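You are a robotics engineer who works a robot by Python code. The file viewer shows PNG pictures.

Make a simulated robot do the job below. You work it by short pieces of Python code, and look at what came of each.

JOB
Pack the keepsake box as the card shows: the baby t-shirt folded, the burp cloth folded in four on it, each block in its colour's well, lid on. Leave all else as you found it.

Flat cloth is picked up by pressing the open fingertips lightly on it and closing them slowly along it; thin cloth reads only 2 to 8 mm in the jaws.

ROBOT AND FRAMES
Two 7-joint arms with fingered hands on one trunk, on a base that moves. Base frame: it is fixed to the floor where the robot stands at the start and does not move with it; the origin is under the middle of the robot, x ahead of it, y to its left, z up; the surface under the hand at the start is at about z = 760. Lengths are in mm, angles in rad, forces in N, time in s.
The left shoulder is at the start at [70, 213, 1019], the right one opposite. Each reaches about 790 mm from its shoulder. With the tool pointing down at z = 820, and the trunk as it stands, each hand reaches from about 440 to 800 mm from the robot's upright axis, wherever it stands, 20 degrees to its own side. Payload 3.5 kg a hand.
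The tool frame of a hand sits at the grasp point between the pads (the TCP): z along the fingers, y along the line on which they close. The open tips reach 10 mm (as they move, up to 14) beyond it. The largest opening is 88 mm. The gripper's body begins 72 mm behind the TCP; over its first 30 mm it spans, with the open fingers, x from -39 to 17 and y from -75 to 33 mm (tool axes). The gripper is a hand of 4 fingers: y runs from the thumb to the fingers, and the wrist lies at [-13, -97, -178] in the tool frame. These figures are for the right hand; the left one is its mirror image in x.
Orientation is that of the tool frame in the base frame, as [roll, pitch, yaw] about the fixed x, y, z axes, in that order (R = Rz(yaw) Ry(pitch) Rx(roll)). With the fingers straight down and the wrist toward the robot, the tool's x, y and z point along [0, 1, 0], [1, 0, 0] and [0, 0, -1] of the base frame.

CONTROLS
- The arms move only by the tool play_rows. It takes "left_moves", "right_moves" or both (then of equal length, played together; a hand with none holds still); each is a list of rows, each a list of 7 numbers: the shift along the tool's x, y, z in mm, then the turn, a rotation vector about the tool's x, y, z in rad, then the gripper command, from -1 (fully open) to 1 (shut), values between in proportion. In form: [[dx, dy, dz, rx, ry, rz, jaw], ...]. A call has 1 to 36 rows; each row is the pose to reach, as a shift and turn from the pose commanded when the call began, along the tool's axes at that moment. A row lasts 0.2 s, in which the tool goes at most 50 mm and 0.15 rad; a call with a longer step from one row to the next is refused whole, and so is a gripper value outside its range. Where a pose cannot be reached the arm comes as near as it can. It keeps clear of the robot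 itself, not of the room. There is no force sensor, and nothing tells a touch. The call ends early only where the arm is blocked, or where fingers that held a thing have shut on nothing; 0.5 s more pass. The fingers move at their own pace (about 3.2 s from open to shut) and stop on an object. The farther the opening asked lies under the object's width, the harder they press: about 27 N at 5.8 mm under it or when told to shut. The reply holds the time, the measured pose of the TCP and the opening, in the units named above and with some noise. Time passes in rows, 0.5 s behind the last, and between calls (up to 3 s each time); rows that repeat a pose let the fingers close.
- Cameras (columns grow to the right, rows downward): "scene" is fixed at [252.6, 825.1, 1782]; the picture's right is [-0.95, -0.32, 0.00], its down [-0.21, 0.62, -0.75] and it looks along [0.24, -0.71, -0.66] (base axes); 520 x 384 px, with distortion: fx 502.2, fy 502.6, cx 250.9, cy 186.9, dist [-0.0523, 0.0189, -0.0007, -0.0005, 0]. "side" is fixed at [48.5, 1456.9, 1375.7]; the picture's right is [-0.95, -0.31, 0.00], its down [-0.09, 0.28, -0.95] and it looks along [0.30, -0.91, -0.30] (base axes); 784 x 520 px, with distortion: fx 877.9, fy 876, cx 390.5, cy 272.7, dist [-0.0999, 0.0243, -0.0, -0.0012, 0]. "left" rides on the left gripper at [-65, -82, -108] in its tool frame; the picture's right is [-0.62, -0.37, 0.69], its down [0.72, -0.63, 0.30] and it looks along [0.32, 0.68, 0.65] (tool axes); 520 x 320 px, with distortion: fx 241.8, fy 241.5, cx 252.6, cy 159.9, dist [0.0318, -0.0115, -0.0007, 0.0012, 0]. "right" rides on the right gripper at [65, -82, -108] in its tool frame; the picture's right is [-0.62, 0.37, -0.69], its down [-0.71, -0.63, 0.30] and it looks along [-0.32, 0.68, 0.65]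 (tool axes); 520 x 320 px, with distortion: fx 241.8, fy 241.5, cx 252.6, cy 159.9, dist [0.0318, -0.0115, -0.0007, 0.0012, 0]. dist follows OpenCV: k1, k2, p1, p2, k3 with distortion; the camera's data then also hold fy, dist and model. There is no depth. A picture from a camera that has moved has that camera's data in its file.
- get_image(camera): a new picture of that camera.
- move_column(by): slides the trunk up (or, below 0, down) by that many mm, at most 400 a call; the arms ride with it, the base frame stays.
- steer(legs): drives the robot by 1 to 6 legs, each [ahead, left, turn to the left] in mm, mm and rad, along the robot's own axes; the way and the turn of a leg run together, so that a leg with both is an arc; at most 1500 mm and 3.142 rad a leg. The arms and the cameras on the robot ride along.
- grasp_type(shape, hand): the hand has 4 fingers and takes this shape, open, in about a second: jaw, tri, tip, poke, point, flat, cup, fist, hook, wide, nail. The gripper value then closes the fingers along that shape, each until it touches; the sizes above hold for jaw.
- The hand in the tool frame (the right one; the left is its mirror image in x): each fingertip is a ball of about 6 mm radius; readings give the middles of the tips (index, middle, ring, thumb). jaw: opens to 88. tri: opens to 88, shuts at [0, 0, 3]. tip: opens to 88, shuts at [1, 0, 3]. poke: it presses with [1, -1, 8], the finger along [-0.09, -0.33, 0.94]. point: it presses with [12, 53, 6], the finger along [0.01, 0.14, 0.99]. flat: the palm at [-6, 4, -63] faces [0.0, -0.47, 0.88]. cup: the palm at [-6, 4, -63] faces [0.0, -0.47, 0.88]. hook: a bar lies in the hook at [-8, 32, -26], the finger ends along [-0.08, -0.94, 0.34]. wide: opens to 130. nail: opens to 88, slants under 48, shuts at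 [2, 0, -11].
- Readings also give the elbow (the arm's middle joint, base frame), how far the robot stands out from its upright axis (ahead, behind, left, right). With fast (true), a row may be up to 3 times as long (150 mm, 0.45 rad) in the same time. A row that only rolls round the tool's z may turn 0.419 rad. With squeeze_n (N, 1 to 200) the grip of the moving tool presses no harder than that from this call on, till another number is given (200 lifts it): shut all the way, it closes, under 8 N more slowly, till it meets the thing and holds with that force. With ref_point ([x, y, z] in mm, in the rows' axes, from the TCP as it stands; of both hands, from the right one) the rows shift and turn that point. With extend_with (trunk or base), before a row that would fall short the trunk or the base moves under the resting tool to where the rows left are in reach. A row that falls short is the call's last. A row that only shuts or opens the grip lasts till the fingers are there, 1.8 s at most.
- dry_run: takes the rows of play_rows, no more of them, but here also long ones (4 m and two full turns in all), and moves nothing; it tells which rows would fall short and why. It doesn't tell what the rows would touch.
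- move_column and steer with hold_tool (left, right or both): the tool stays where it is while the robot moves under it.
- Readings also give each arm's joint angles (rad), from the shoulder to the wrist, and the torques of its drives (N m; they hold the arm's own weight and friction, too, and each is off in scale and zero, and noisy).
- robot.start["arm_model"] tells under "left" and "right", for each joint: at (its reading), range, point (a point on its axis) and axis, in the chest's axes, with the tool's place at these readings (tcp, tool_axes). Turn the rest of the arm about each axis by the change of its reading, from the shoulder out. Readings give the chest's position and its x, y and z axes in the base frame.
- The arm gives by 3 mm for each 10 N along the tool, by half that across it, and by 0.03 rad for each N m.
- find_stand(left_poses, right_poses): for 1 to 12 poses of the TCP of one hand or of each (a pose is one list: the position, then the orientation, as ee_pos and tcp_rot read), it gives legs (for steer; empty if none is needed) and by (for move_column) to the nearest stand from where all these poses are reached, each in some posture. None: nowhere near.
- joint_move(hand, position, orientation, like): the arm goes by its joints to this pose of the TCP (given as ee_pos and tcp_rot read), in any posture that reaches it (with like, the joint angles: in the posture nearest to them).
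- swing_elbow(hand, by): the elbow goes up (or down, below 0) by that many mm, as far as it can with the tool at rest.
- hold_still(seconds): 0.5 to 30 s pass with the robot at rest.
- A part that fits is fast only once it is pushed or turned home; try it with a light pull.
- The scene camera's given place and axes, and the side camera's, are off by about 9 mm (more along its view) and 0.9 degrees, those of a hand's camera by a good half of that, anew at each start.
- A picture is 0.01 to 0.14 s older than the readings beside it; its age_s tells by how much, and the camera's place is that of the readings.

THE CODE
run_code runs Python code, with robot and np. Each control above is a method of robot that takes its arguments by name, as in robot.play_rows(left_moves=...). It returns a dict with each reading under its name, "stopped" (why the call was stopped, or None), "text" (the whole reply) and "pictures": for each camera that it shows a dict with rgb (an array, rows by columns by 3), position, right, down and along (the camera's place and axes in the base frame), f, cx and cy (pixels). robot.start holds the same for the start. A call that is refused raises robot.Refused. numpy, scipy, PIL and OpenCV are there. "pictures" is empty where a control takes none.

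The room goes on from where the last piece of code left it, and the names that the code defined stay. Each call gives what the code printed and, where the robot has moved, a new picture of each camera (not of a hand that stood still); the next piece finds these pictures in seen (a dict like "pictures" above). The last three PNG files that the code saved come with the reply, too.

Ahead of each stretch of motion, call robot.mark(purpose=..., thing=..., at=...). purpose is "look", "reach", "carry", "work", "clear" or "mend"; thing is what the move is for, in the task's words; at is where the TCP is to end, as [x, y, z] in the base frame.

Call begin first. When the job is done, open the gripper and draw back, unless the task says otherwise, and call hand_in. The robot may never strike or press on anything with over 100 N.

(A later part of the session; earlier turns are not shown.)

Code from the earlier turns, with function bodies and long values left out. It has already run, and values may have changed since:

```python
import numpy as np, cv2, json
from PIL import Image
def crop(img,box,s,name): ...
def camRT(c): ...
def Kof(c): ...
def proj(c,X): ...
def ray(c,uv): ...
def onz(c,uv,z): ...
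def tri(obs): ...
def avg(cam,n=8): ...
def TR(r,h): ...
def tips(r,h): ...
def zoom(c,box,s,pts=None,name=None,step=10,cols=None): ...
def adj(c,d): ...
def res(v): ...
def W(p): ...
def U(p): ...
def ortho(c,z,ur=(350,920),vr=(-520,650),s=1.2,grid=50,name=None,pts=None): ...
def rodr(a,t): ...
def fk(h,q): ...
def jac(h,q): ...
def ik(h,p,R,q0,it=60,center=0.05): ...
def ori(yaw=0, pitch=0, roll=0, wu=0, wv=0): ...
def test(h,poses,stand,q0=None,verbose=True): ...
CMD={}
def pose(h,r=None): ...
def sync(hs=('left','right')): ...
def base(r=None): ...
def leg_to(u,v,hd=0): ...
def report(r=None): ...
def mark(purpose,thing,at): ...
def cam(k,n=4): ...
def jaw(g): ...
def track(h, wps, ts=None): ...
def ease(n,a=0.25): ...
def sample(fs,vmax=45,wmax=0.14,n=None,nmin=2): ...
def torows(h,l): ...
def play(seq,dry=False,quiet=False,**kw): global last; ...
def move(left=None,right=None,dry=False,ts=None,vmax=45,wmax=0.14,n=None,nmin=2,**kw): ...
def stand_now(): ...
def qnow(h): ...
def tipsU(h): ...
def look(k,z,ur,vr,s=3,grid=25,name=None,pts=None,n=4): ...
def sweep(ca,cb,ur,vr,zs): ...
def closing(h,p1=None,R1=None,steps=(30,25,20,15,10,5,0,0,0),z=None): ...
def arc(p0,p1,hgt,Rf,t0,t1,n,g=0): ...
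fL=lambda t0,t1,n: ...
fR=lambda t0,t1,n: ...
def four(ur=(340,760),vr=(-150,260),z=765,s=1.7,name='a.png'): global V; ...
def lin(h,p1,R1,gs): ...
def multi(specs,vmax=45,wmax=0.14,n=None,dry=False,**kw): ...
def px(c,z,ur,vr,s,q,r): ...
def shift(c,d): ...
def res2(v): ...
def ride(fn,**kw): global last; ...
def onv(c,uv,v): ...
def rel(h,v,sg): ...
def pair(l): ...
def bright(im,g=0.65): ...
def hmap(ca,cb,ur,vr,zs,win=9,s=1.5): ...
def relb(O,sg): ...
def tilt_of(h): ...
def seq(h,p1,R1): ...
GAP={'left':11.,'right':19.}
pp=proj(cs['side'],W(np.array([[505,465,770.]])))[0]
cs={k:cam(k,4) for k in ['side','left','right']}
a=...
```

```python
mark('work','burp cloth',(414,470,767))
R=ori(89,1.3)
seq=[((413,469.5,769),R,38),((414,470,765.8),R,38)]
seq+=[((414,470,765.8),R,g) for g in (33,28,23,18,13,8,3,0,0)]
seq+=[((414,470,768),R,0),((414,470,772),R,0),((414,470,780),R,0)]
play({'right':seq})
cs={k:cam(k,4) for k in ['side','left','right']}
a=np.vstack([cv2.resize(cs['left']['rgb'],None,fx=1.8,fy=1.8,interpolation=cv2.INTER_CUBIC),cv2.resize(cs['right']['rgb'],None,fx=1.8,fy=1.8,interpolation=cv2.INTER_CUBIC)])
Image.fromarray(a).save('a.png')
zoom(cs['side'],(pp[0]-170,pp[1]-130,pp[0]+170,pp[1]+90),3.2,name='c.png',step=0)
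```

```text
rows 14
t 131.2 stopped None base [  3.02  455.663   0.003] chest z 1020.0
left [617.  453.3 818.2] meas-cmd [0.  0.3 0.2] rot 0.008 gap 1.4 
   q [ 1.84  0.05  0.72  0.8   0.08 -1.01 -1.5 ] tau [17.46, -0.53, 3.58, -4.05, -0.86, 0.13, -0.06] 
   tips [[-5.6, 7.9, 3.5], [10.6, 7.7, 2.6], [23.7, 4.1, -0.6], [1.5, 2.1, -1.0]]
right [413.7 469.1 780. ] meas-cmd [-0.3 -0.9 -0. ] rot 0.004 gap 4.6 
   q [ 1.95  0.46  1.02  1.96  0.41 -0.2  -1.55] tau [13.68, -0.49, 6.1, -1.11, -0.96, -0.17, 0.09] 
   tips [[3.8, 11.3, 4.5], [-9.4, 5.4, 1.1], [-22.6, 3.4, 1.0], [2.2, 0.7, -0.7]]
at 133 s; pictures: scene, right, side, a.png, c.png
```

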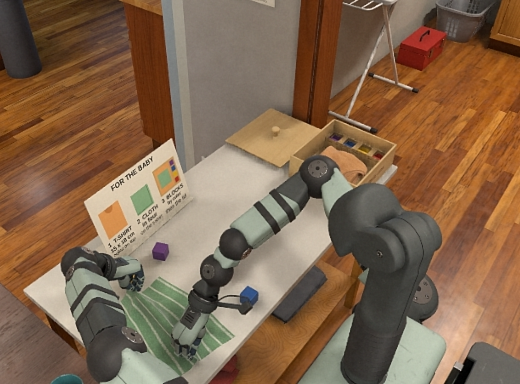

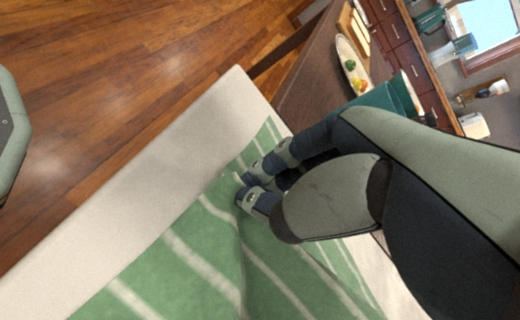

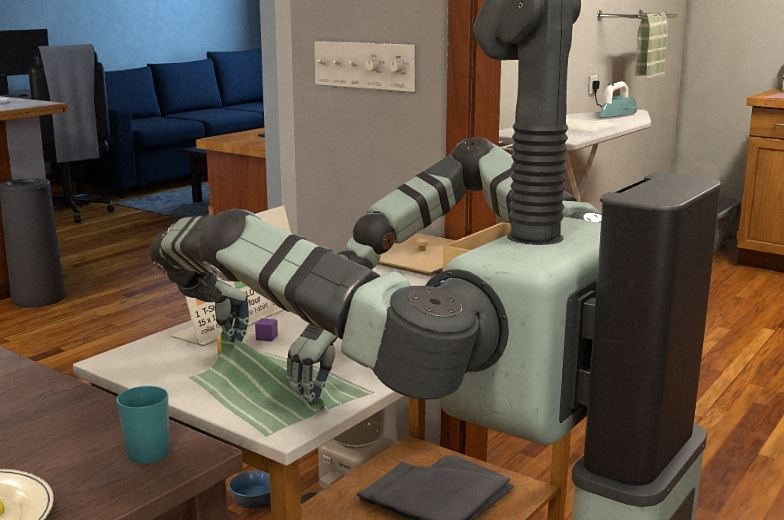

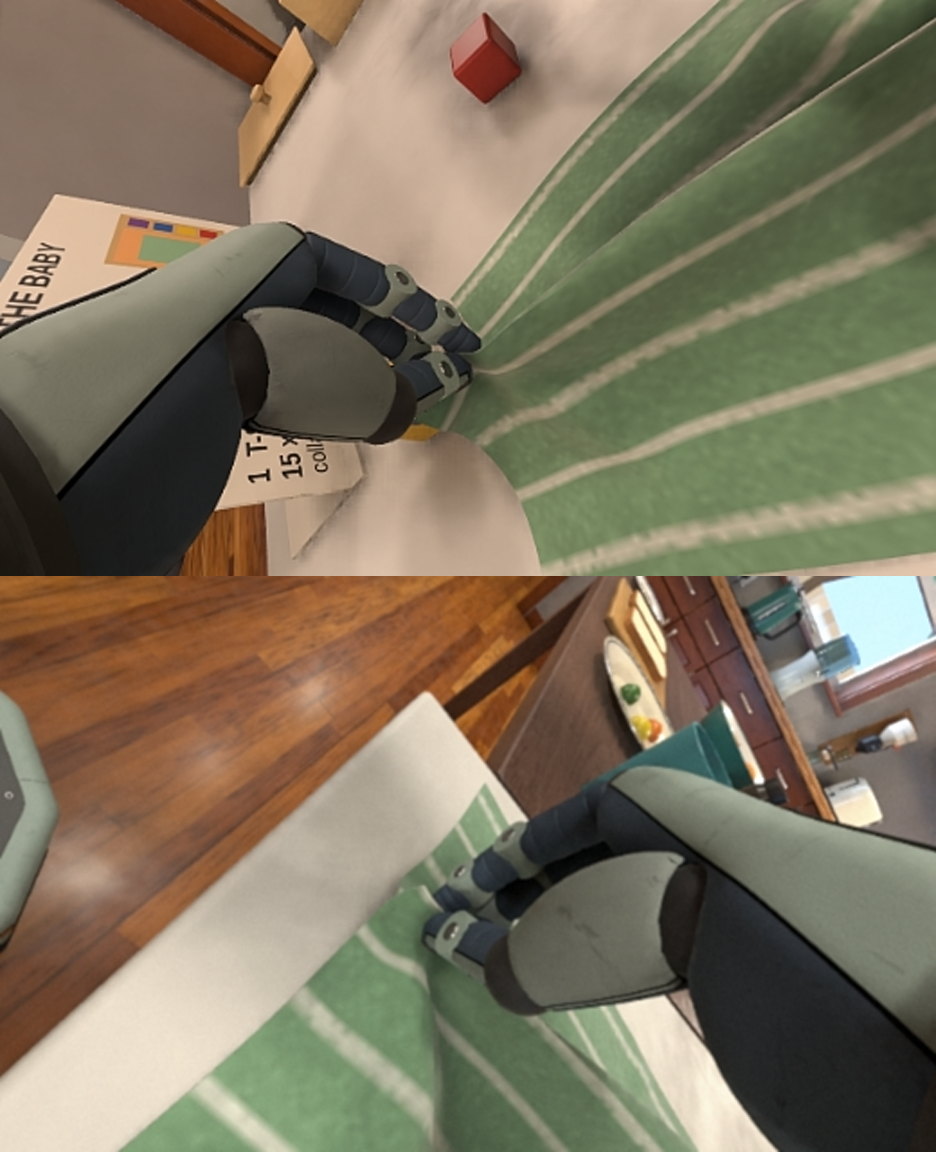

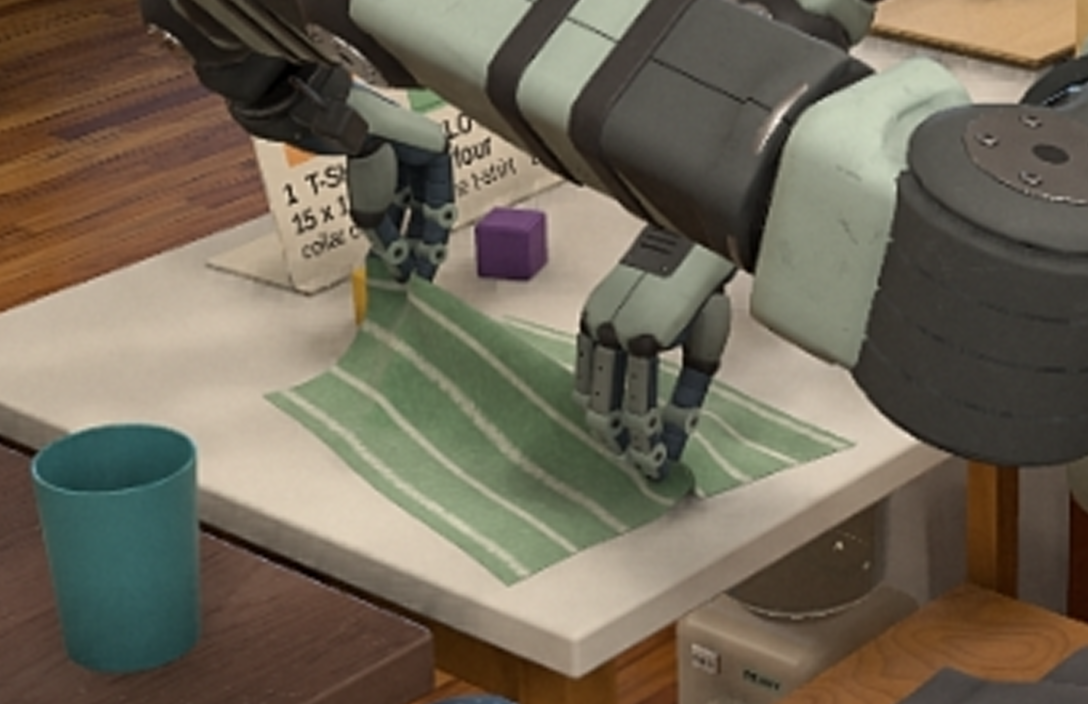

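```python
mark('work','burp cloth',(411,430,905))
RL=CMD['left'][1]; RR=CMD['right'][1]
multi({'left':([((618,450,850),RL,0),((620,432,905),RL,0)],[0.5,1]),'right':([((412,455,842),RR,0),((411,428,905),RR,0)],[0.5,1])},n=9)
def views(ks=('left','right'),side=True,ctr=(505,465,790)):
    global cs
    cs={k:cam(k,4) for k in ['side','scene']+list(ks)}
    a=np.vstack([cv2.resize(cs[k]['rgb'],None,fx=1.8,fy=1.8,interpolation=cv2.INTER_CUBIC) for k in ks])
    Image.fromarray(a).save('a.png')
    pp=proj(cs['scene'],W(np.array([ctr],float)))[0]
    zoom(cs['scene'],(pp[0]-100,pp[1]-90,pp[0]+100,pp[1]+70),5,name='b.png',step=0)
    pp=proj(cs['side'],W(np.array([ctr],float)))[0]
    zoom(cs['side'],(pp[0]-170,pp[1]-130,pp[0]+170,pp[1]+90),3.2,name='c.png',step=0)
views()
```

```text
rows 9
t 135.5 stopped None base [  3.02  455.663   0.003] chest z 1021.0
left [620.  431.8 905. ] meas-cmd [-0.  -0.2 -0. ] rot 0.008 gap 1.4 
   q [ 1.94 -0.03  0.75  0.66  0.11 -1.18 -1.4 ] tau [18.43, 1.13, 3.19, -4.23, -0.73, 0.57, -0.04] 
   tips [[-6.6, 8.3, 2.9], [10.6, 7.7, 2.6], [23.7, 4.1, -0.6], [1.5, 2.1, -1.0]]
right [411.3 427.1 904.4] meas-cmd [ 0.3 -0.9 -0.6] rot 0.006 gap 3.0 
   q [ 2.24  0.64  1.11  2.02  0.55 -0.49 -1.45] tau [12.05, -1.84, 6.25, -1.59, -0.89, -0.53, 0.12] 
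   tips [[4.8, 10.9, 4.3], [-9.0, 5.3, 2.4], [-22.4, 2.1, -0.2], [2.0, 0.4, -1.5]]
at 137 s; pictures: scene, right, left, side, a.png, b.png, c.png
```

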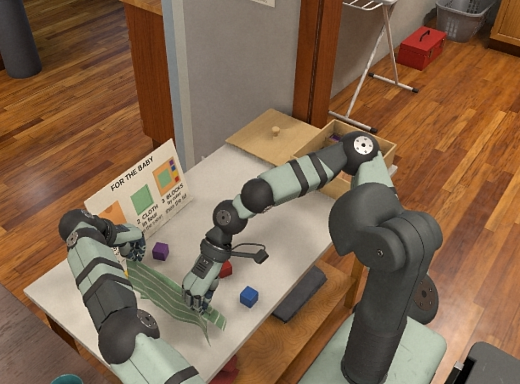

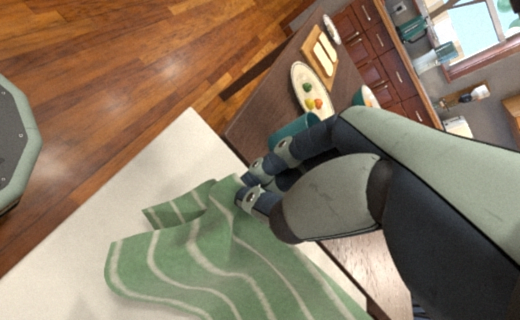

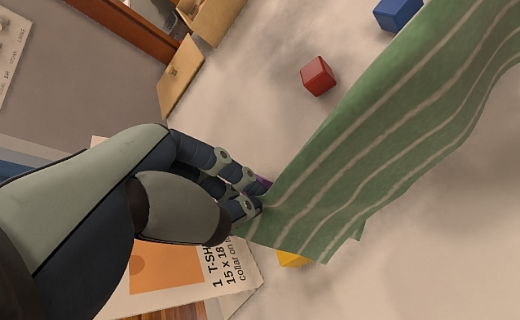

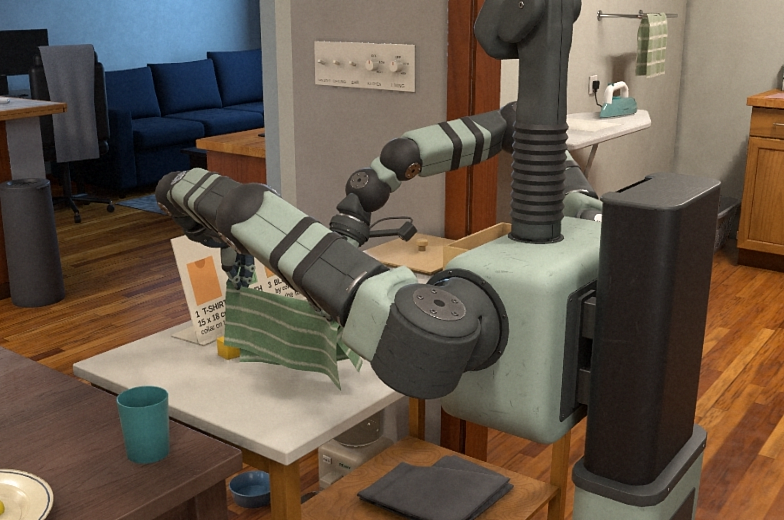

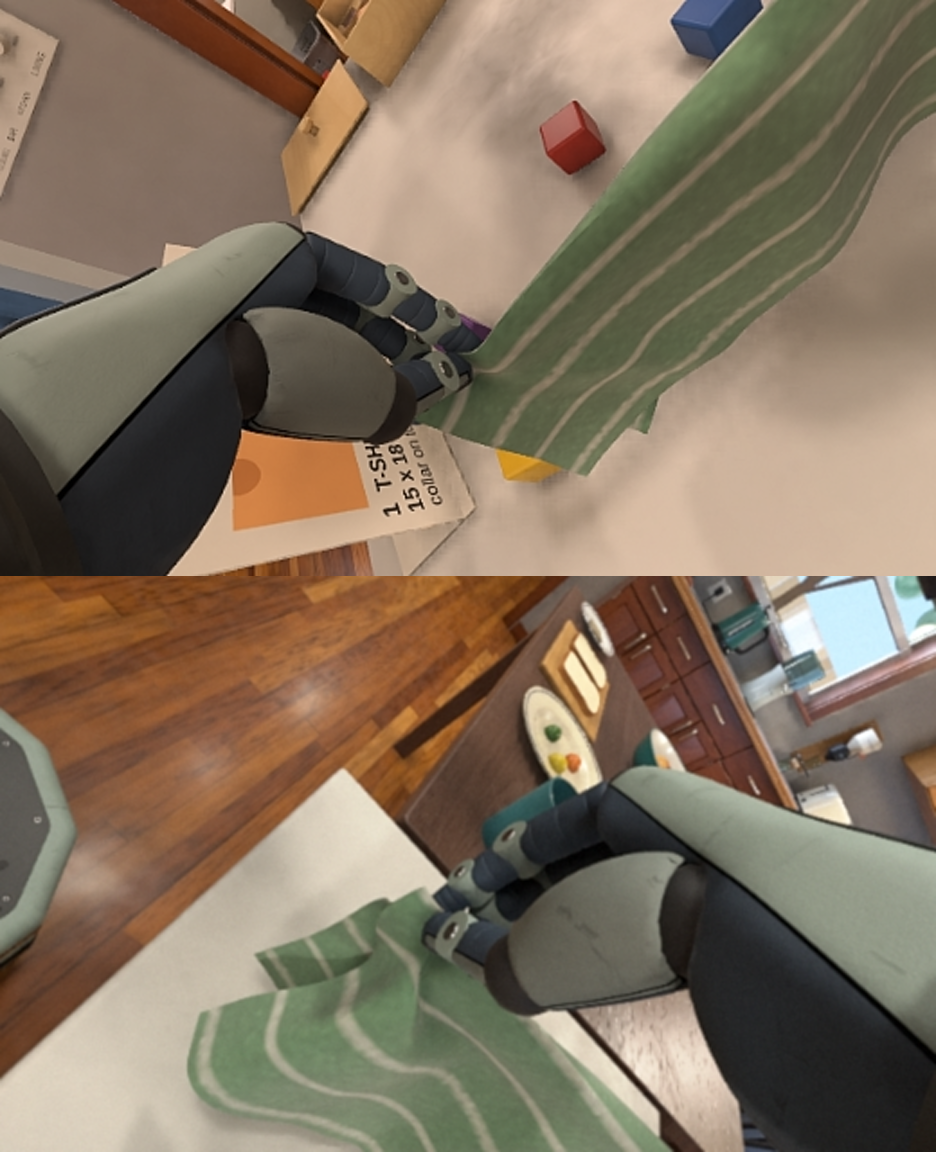

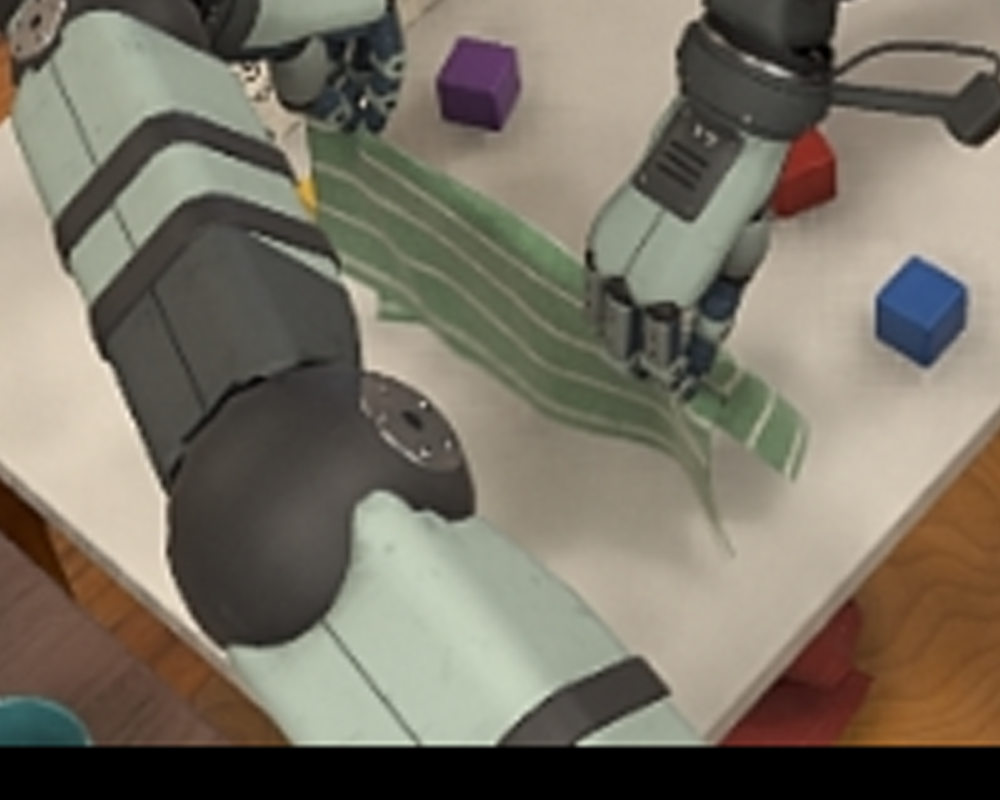

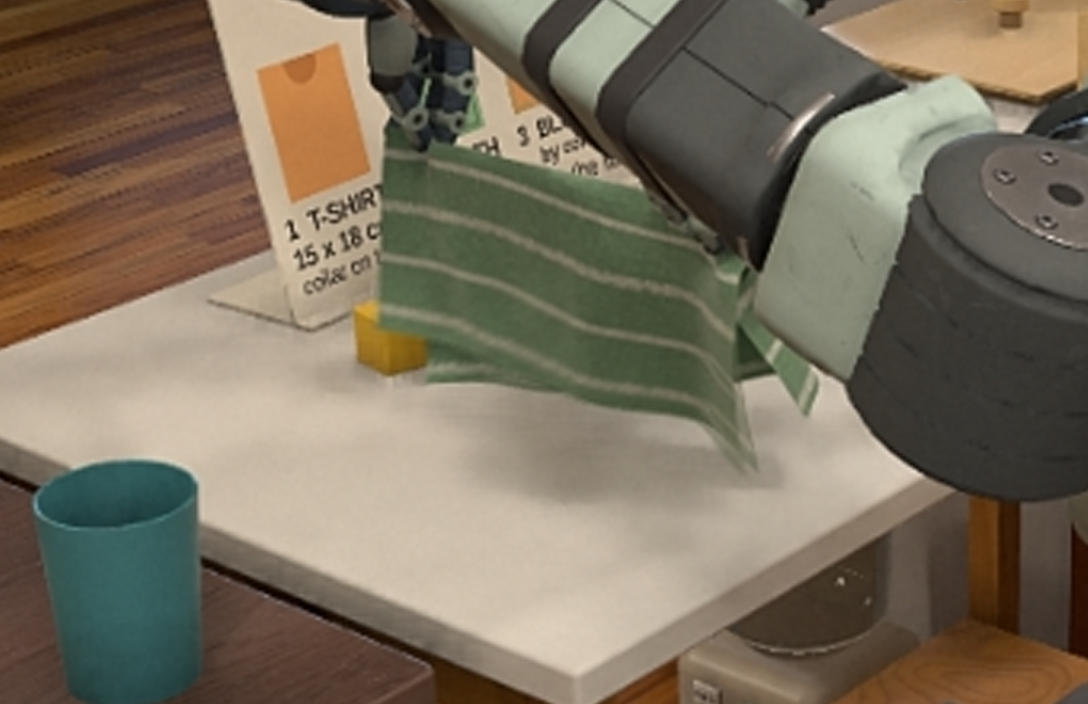

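```python
def px(k,x,y,ctr=(505,465,790)):
    if k=='scene':
        pp=proj(cs['scene'],W(np.array([ctr],float)))[0]; return (cs[k],(pp[0]-100+x/5,pp[1]-90+y/5))
    if k=='side':
        pp=proj(cs['side'],W(np.array([ctr],float)))[0]; return (cs[k],(pp[0]-170+x/3.2,pp[1]-130+y/3.2))
    if k=='left': return (cs[k],((x+.5)/1.8-.5,(y+.5)/1.8-.5))
    if k=='right': return (cs[k],((x+.5)/1.8-.5,(y-576+.5)/1.8-.5))
```

```text
at 137 s; pictures: none, as the robot has not moved
```

```python
def T(*obs,ctr=(505,465,790)):
    X,r=tri([px(*o,ctr=ctr) for o in obs]); print(U(X).round(1),np.round(r,1)); return U(X)
T(('side',379,327),('left',590,476))
T(('side',428,382),('left',649,432),('scene',378,317))
T(('side',757,472),('scene',735,556),('right',256,953))
T(('side',808,415),('scene',795,480),('right',203,1011))
T(('side',384,120),('scene',308,128),('left',420,420))
T(('side',570,172),('scene',500,225),('left',690,100))
```

```text
[641.6 450.2 800. ] [0.8 0.8]
[612.5 442.8 773.2] [0.3 0.6 0.8]
[389.8 434.5 779.6] [0.6 0.3 1. ]
[386.6 396.  796.9] [1.9 0.6 2.5]
[622.4 452.3 922.9] [1.6 4.6 5. ]
[514.  433.  913.7] [3.8 4.4 2.7]
at 137 s; pictures: none, as the robot has not moved
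```

```python
def laypath(vend=562,tilt=22):
    vs=[(436,893),(452,876),(473,858),(497,838),(521,816),(541,796),(555,781),(vend,773)]
    L=[];Rr=[]
    for i,(v,z) in enumerate(vs):
        t=tilt*(i+1)/len(vs)
        L.append((np.array([621+min(i,2)*0.5,v+2,z]),ori(-90,1.3+t),0))
        Rr.append((np.array([410-min(i,2)*0.5,v-2,z]),ori(89,1.3-t),0))
    return L,Rr
L,Rr=laypath()
test('left',[(p,R) for p,R,g in L],stand_now(),qnow('left'))
test('right',[(p,R) for p,R,g in Rr],stand_now(),qnow('right'))
play({'left':L,'right':Rr},dry=True)
```

```text
left [621. 438. 893.] err 0.0 0.000 q [ 1.86 -0.02  0.74  0.57  0.   -1.2  -1.36] marg 0.38 j2 elbow [ 355.  644. 1085.]
left [622. 454. 876.] err 0.0 0.000 q [ 1.84  0.05  0.75  0.66 -0.05 -1.15 -1.38] marg 0.46 j2 elbow [ 357.  666. 1080.]
left [622. 475. 858.] err 0.0 0.000 q [ 1.81  0.13  0.77  0.71 -0.09 -1.12 -1.42] marg 0.53 j2 elbow [ 358.  689. 1071.]
left [622. 499. 838.] err 0.0 0.000 q [ 1.76  0.21  0.78  0.74 -0.13 -1.11 -1.47] marg 0.61 j2 elbow [ 358.  710. 1057.]
left [622. 523. 816.] err 0.0 0.000 q [ 1.69  0.26  0.81  0.72 -0.16 -1.13 -1.52] marg 0.67 j2 elbow [ 357.  727. 1038.]
left [622. 543. 796.] err 0.0 0.000 q [ 1.62  0.3   0.86  0.67 -0.17 -1.18 -1.57] marg 0.63 j4 elbow [ 355.  737. 1016.]
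left [622. 557. 781.] err 0.0 0.000 q [ 1.54  0.32  0.93  0.59 -0.16 -1.23 -1.64] marg 0.56 j4 elbow [353. 741. 996.]
left [622. 564. 773.] err 0.0 0.000 q [ 1.48  0.32  1.    0.52 -0.12 -1.28 -1.7 ] marg 0.49 j4 elbow [352. 740. 981.]
right [410. 434. 893.] err 0.0 0.000 q [ 2.22  0.57  1.1   1.97  0.57 -0.48 -1.45] marg 0.54 j4 elbow [ 286.  108. 1170.]
right [410. 450. 876.] err 0.0 0.000 q [ 2.19  0.48  1.09  1.94  0.58 -0.44 -1.42] marg 0.57 j4 elbow [ 299.  131. 1170.]
right [409. 471. 858.] err 0.0 0.000 q [ 2.16  0.37  1.09  1.9   0.58 -0.41 -1.39] marg 0.61 j4 elbow [ 312.  161. 1169.]
right [409. 495. 838.] err 0.0 0.000 q [ 2.12  0.25  1.09  1.84  0.6  -0.38 -1.36] marg 0.65 j2 elbow [ 324.  196. 1164.]
right [409. 519. 816.] err 0.0 0.000 q [ 2.07  0.13  1.09  1.75  0.62 -0.36 -1.34] marg 0.53 j2 elbow [ 333.  232. 1153.]
right [409. 539. 796.] err 0.0 0.000 q [ 2.02  0.02  1.1   1.66  0.66 -0.35 -1.34] marg 0.42 j2 elbow [ 339.  263. 1140.]
right [409. 553. 781.] err 0.0 0.000 q [ 1.98 -0.06  1.11  1.57  0.73 -0.36 -1.35] marg 0.34 j2 elbow [ 342.  288. 1126.]
right [409. 560. 773.] err 0.0 0.000 q [ 1.94 -0.12  1.13  1.49  0.81 -0.37 -1.38] marg 0.28 j2 elbow [ 342.  306. 1116.]
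every row is in reach
left fingertips at the last pose, as now bent (base frame): [[760.0, 331.0, 774.0], [777.0, 325.0, 774.0], [790.0, 327.0, 774.0], [769.0, 335.0, 775.0]]
right fingertips at the last pose, as now bent (base frame): [[564.0, 410.0, 765.0], [576.0, 401.0, 769.0], [588.0, 394.0, 772.0], [564.0, 401.0, 773.0]]
at 137 s; pictures: scene, side
```

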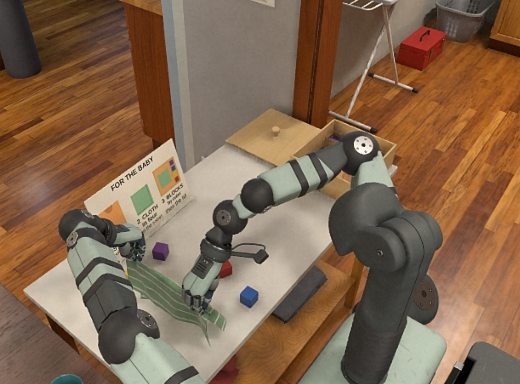

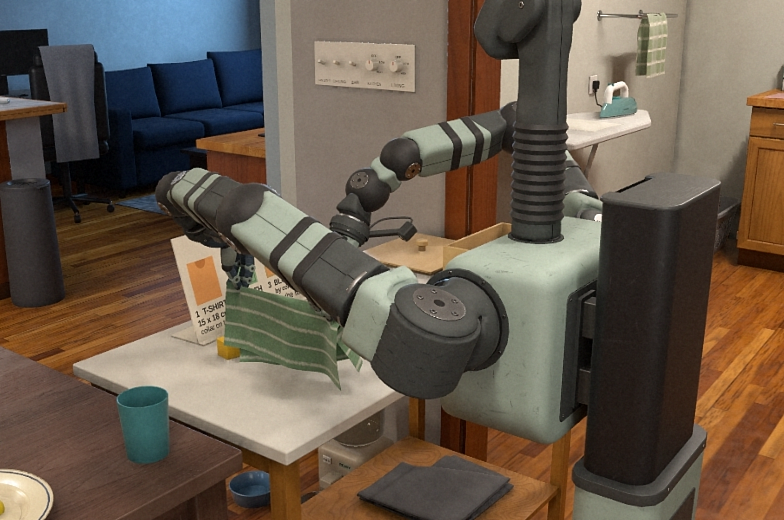

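```python
def laypath():
    vs=[(436,894),(452,878),(472,860),(495,840),(517,818),(535,798),(547,783),(553,774)]
    L=[];Rr=[]
    for i,(v,z) in enumerate(vs):
        t=(i+1)/len(vs)
        L.append((np.array([621+min(i,2)*0.5,v+2,z]),ori(-90,1.3+7*t),0))
        Rr.append((np.array([410-min(i,2)*0.5,v-2,z+1]),ori(89,1.3-13*t),0))
    return L,Rr
L,Rr=laypath()
mark('work','burp cloth',(409,551,775))
play({'left':L[:5],'right':Rr[:5]})
views()
```

```text
rows 5
t 138.2 stopped None base [  3.114 455.695   0.003] chest z 1020.6
left [620.3 520.4 817.3] meas-cmd [-1.7  1.4 -0.7] rot 0.003 gap 1.4 
   q [ 1.84  0.23  0.7   0.88 -0.02 -1.04 -1.55] tau [18.61, -0.47, 3.81, -4.32, -0.94, 0.89, -0.18] 
   tips [[-6.6, 8.3, 2.9], [10.6, 7.7, 2.6], [23.0, 1.9, 0.4], [1.5, 2.1, -1.0]]
right [409.7 515.7 819. ] meas-cmd [ 0.7  0.7 -0. ] rot 0.003 gap 3.0 
   q [ 2.06  0.24  1.11  1.86  0.56 -0.29 -1.35] tau [12.66, 0.62, 6.27, -0.63, -1.02, -0.81, 0.22] 
   tips [[4.8, 10.9, 4.3], [-9.0, 5.3, 2.4], [-23.1, 3.4, 0.8], [2.0, 0.4, -1.5]]
at 138 s; pictures: scene, right, left, side, a.png, b.png, c.png
```

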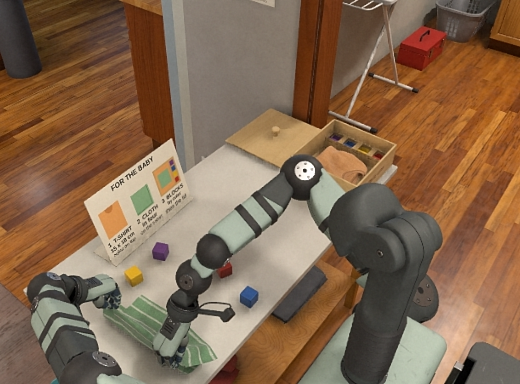

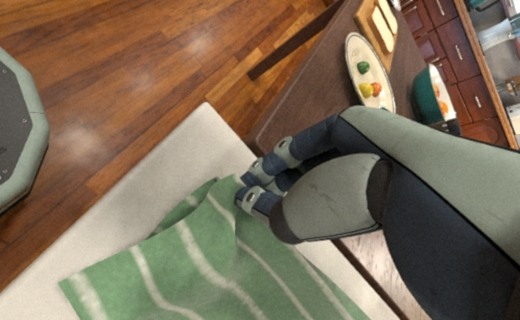

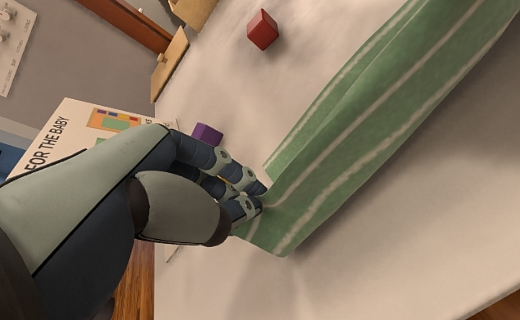

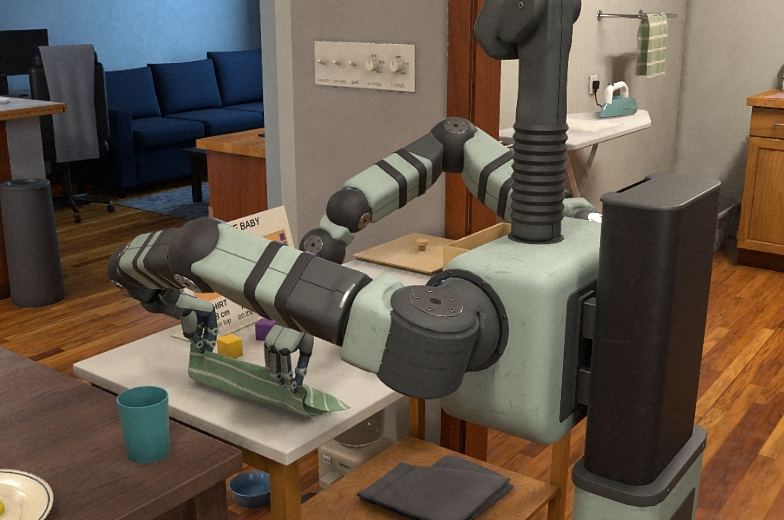

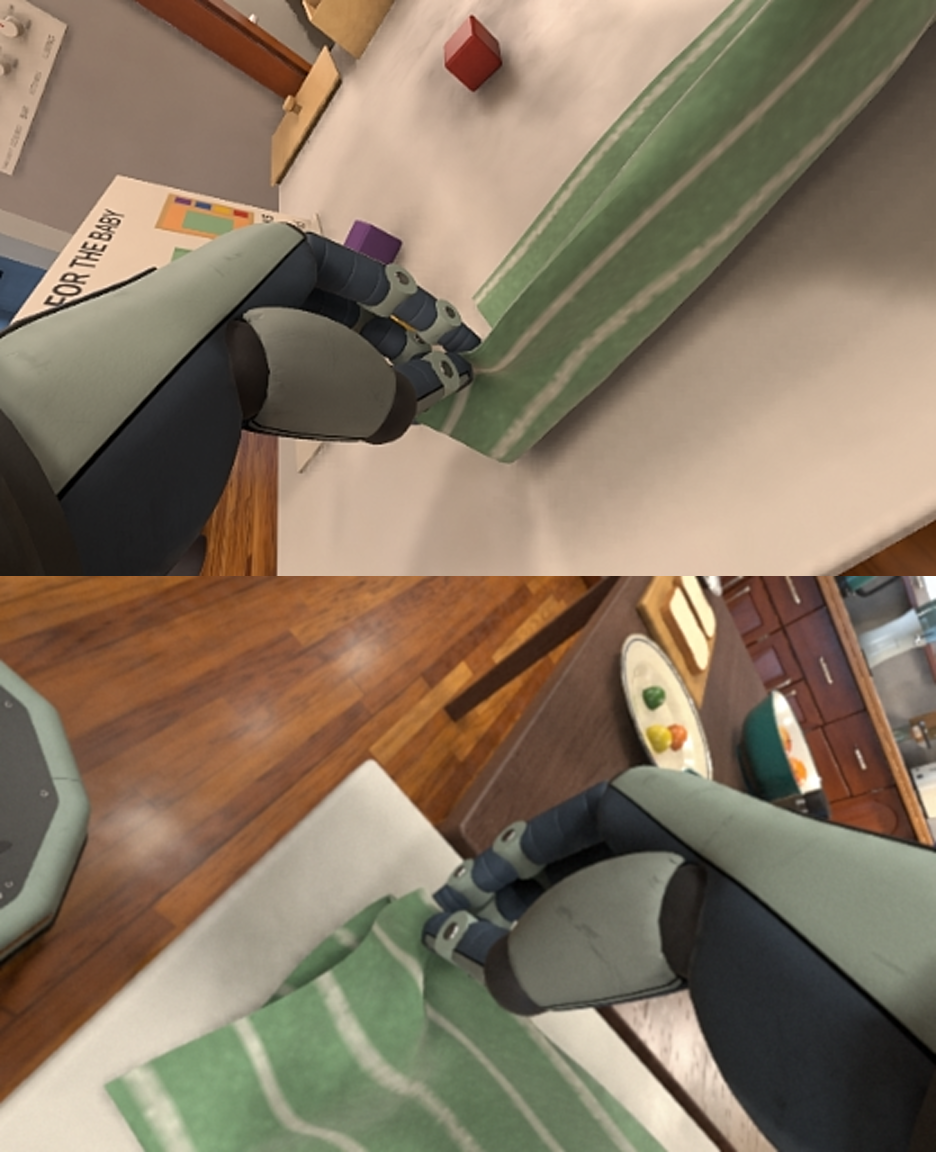

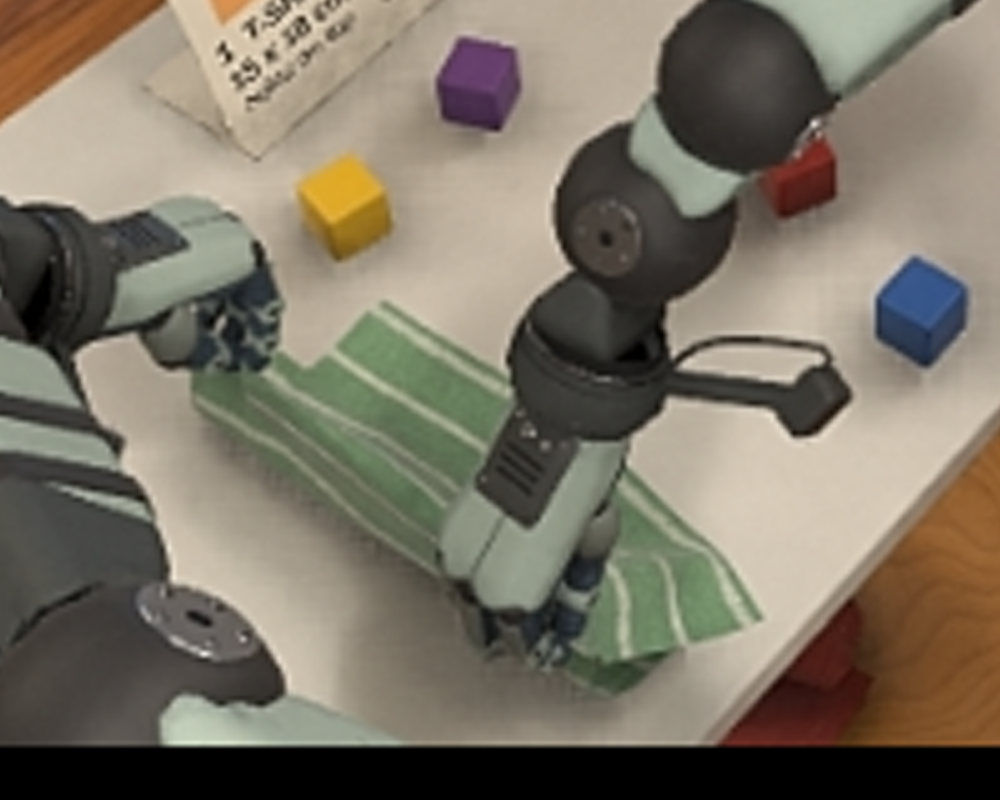

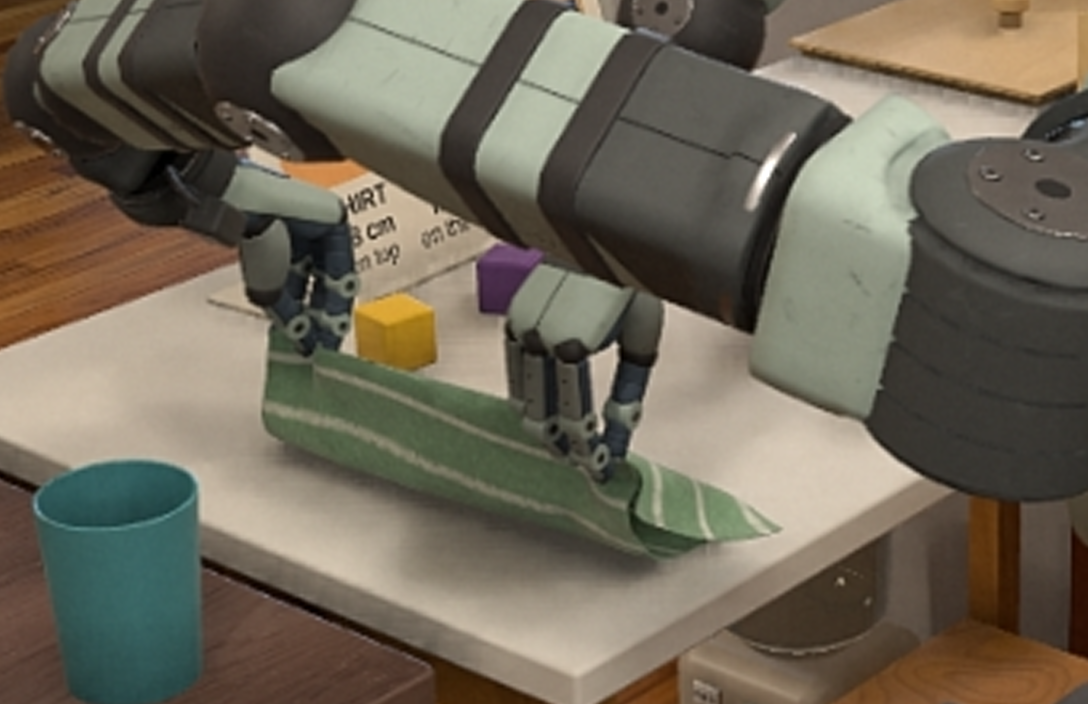

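```python
vs=[(534,800,5),(550,786,6),(563,778,7),(574,775,7)]
L=[(np.array([622,v+2,z]),ori(-90,1.3+t),0) for v,z,t in vs]
Rr=[(np.array([409,v-2,z+1]),ori(89,1.3-2.2*t),0) for v,z,t in vs]
test('right',[(p,R) for p,R,g in Rr],stand_now(),qnow('right'))
mark('work','burp cloth',(409,572,776))
play({'left':L,'right':Rr})
views(ctr=(505,500,780))
```

```text
right [409 532 801] err 0.0 0.000 q [ 2.02  0.13  1.1   1.74  0.59 -0.3  -1.35] marg 0.53 j2 elbow [ 341.  232. 1137.]
right [409 548 787] err 0.0 0.000 q [ 1.98  0.04  1.1   1.67  0.63 -0.3  -1.35] marg 0.44 j2 elbow [ 345.  257. 1127.]
right [409 561 779] err 0.0 0.000 q [ 1.95 -0.03  1.12  1.59  0.68 -0.31 -1.36] marg 0.37 j2 elbow [ 346.  278. 1119.]
right [409 572 776] err 0.0 0.000 q [ 1.92 -0.06  1.15  1.55  0.71 -0.31 -1.37] marg 0.34 j2 elbow [ 347.  288. 1112.]
rows 4
t 139.6 stopped None base [  3.02  455.663   0.003] chest z 1020.6
left [620.5 577.1 774.7] meas-cmd [-1.5  1.1 -0.3] rot 0.004 gap 1.4 
   q [ 1.73  0.33  0.69  0.82 -0.11 -1.09 -1.62] tau [18.28, -1.1, 4.06, -4.69, -1.14, 0.85, -0.2] 
   tips [[-6.6, 8.3, 2.9], [10.6, 7.7, 2.6], [23.4, 3.1, 0.1], [1.5, 2.1, -1.0]]
right [410.7 571.9 776.4] meas-cmd [ 1.7 -0.1  0.4] rot 0.011 gap 3.0 
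   q [ 2.   -0.07  1.08  1.61  0.61 -0.3  -1.29] tau [12.81, 0.46, 6.44, -0.91, -0.95, -1.01, 0.19] 
   tips [[4.8, 10.9, 4.3], [-9.0, 5.3, 2.4], [-23.1, 3.4, 0.8], [2.0, 0.4, -1.5]]
at 142 s; pictures: scene, right, left, side, a.png, b.png, c.png
```

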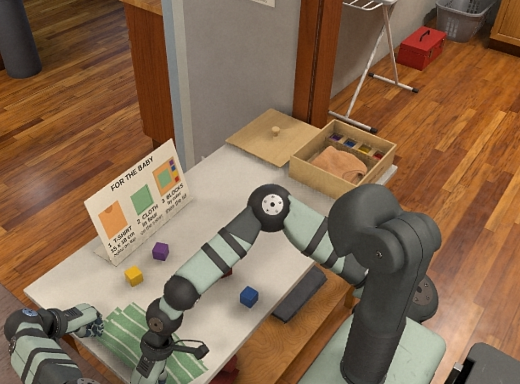

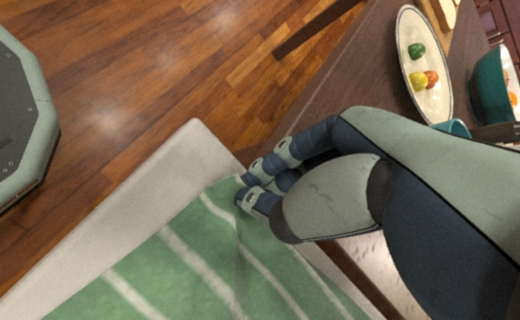

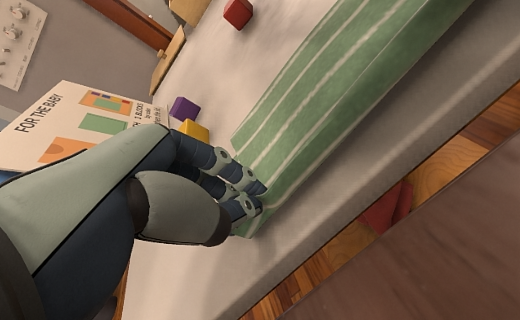

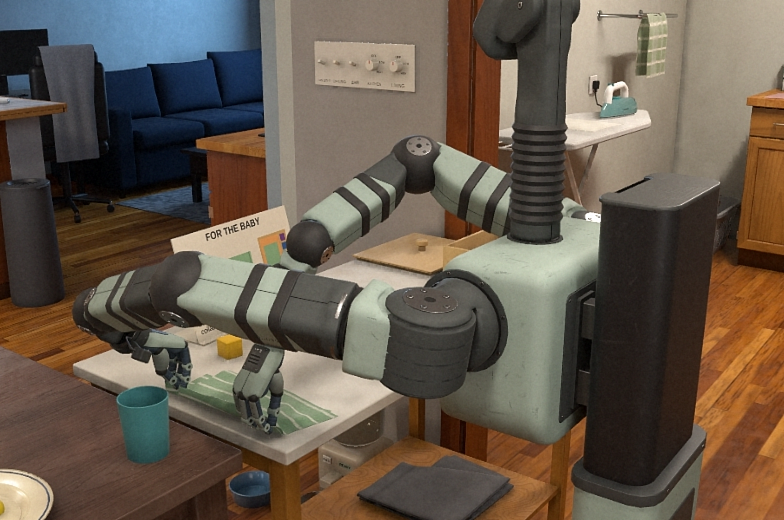

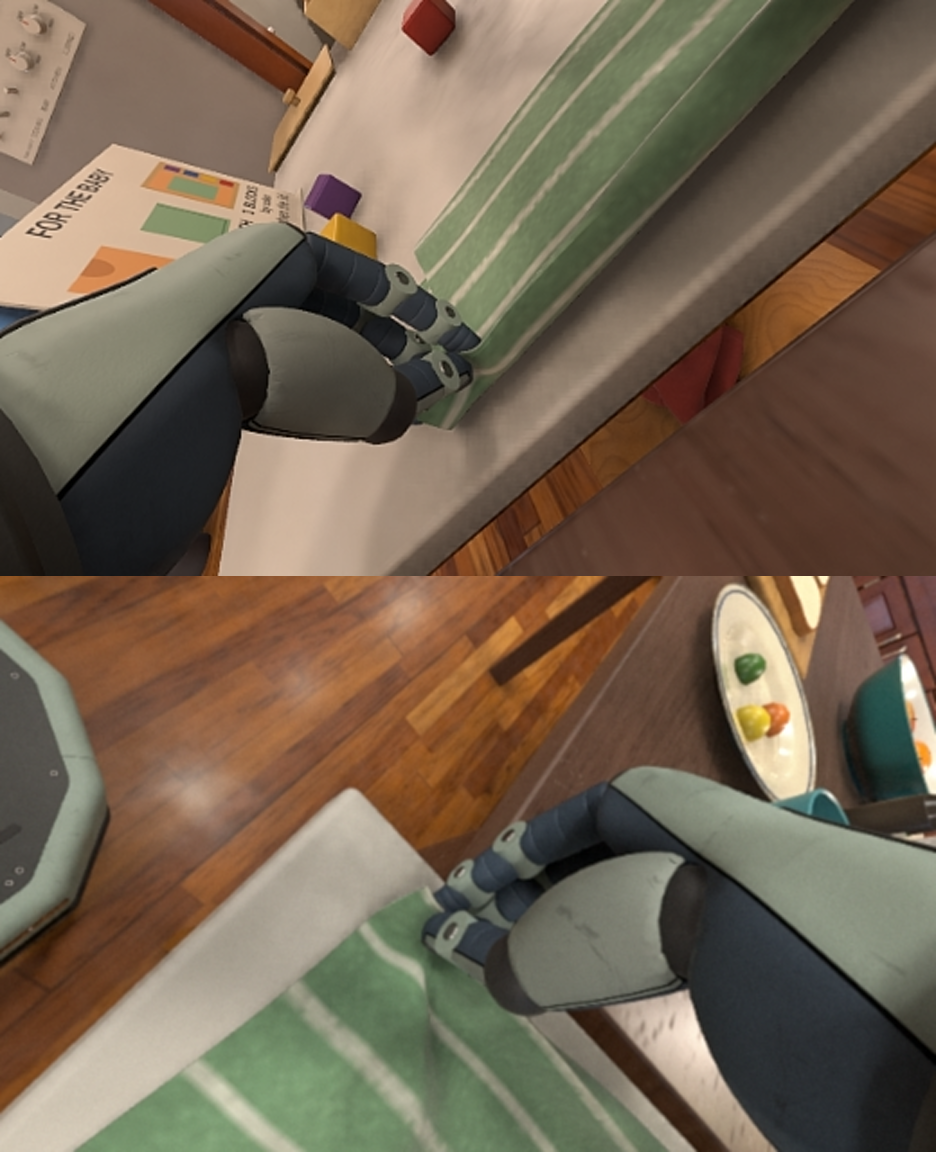

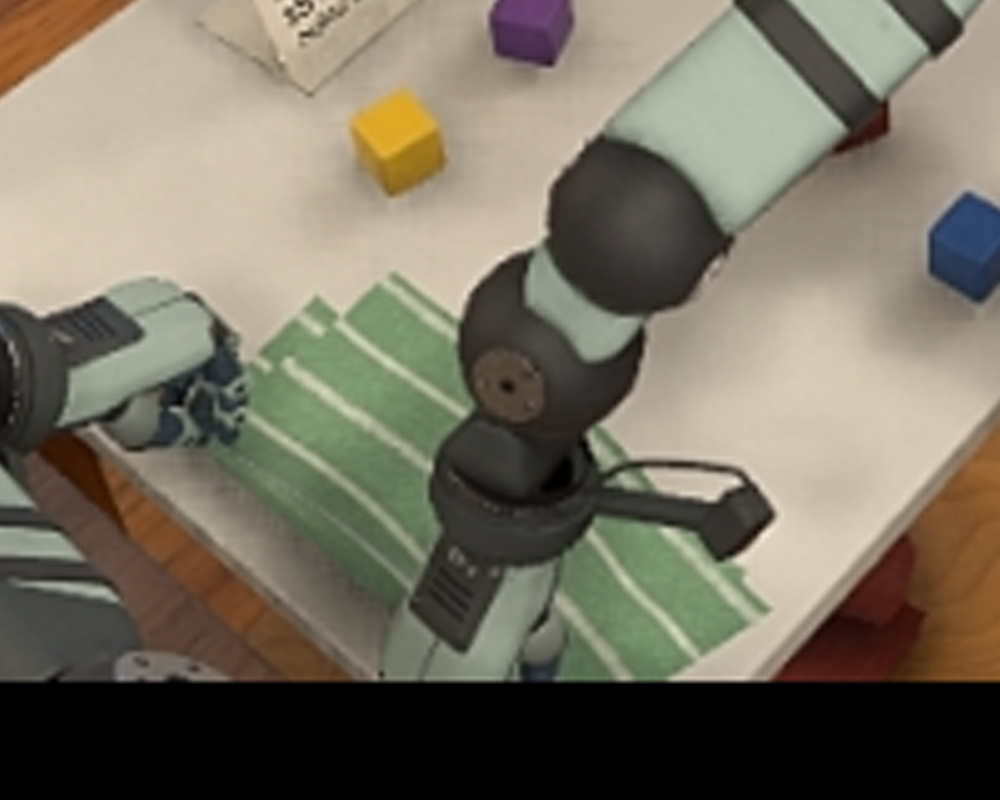

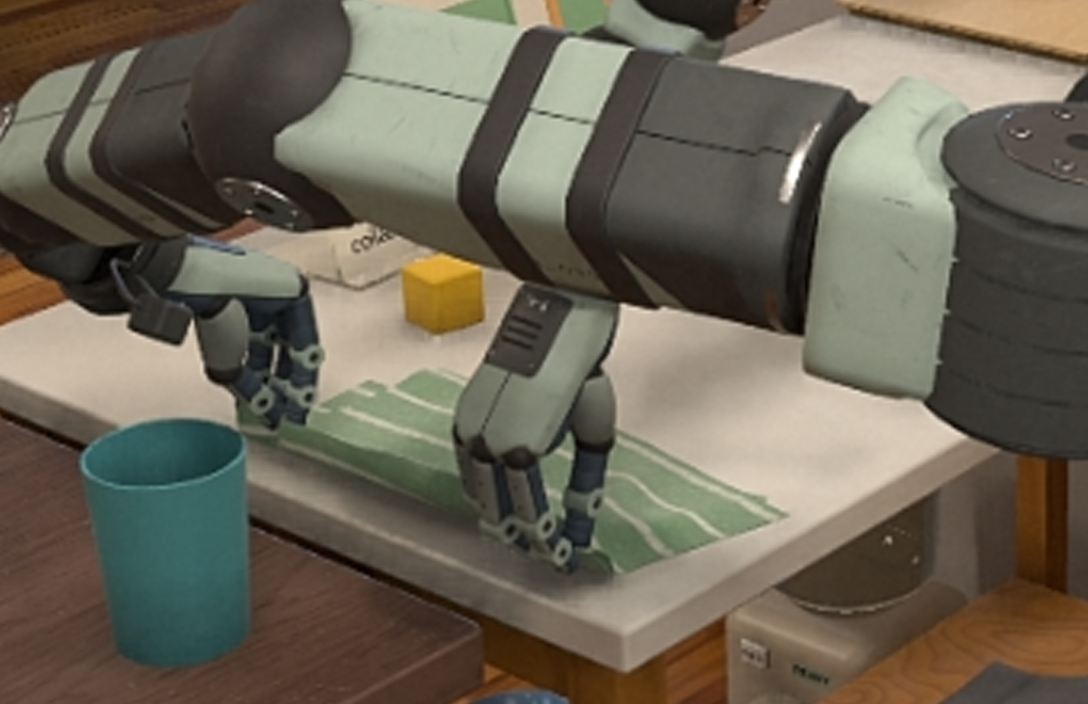

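```python
a=ortho(cs['scene'],761,(345,690),(390,620),2.6,20)
b=ortho(cs['side'],761,(345,690),(390,620),2.6,20)
Image.fromarray(np.hstack([a,b])).save('a.png')
c_=(505,500,780)
for k,x,y in [('scene',392,272),('scene',317,296),('scene',771,611),('scene',745,570),('side',425,368),('side',372,379),('side',789,515),('side',767,496)]:
    c,uv=px(k,x,y,c_); print(k,U(onz(c,uv,761)).round(1))
```

```text
scene [627.1 456.9 761. ]
scene [644.9 489.2 761. ]
scene [365.3 475.5 761. ]
scene [387.2 467.9 761. ]
side [628.  466.3 761. ]
side [639.9 493.4 761. ]
side [362.4 481.  761. ]
side [383.8 471.9 761. ]
at 142 s; pictures: a.png
```

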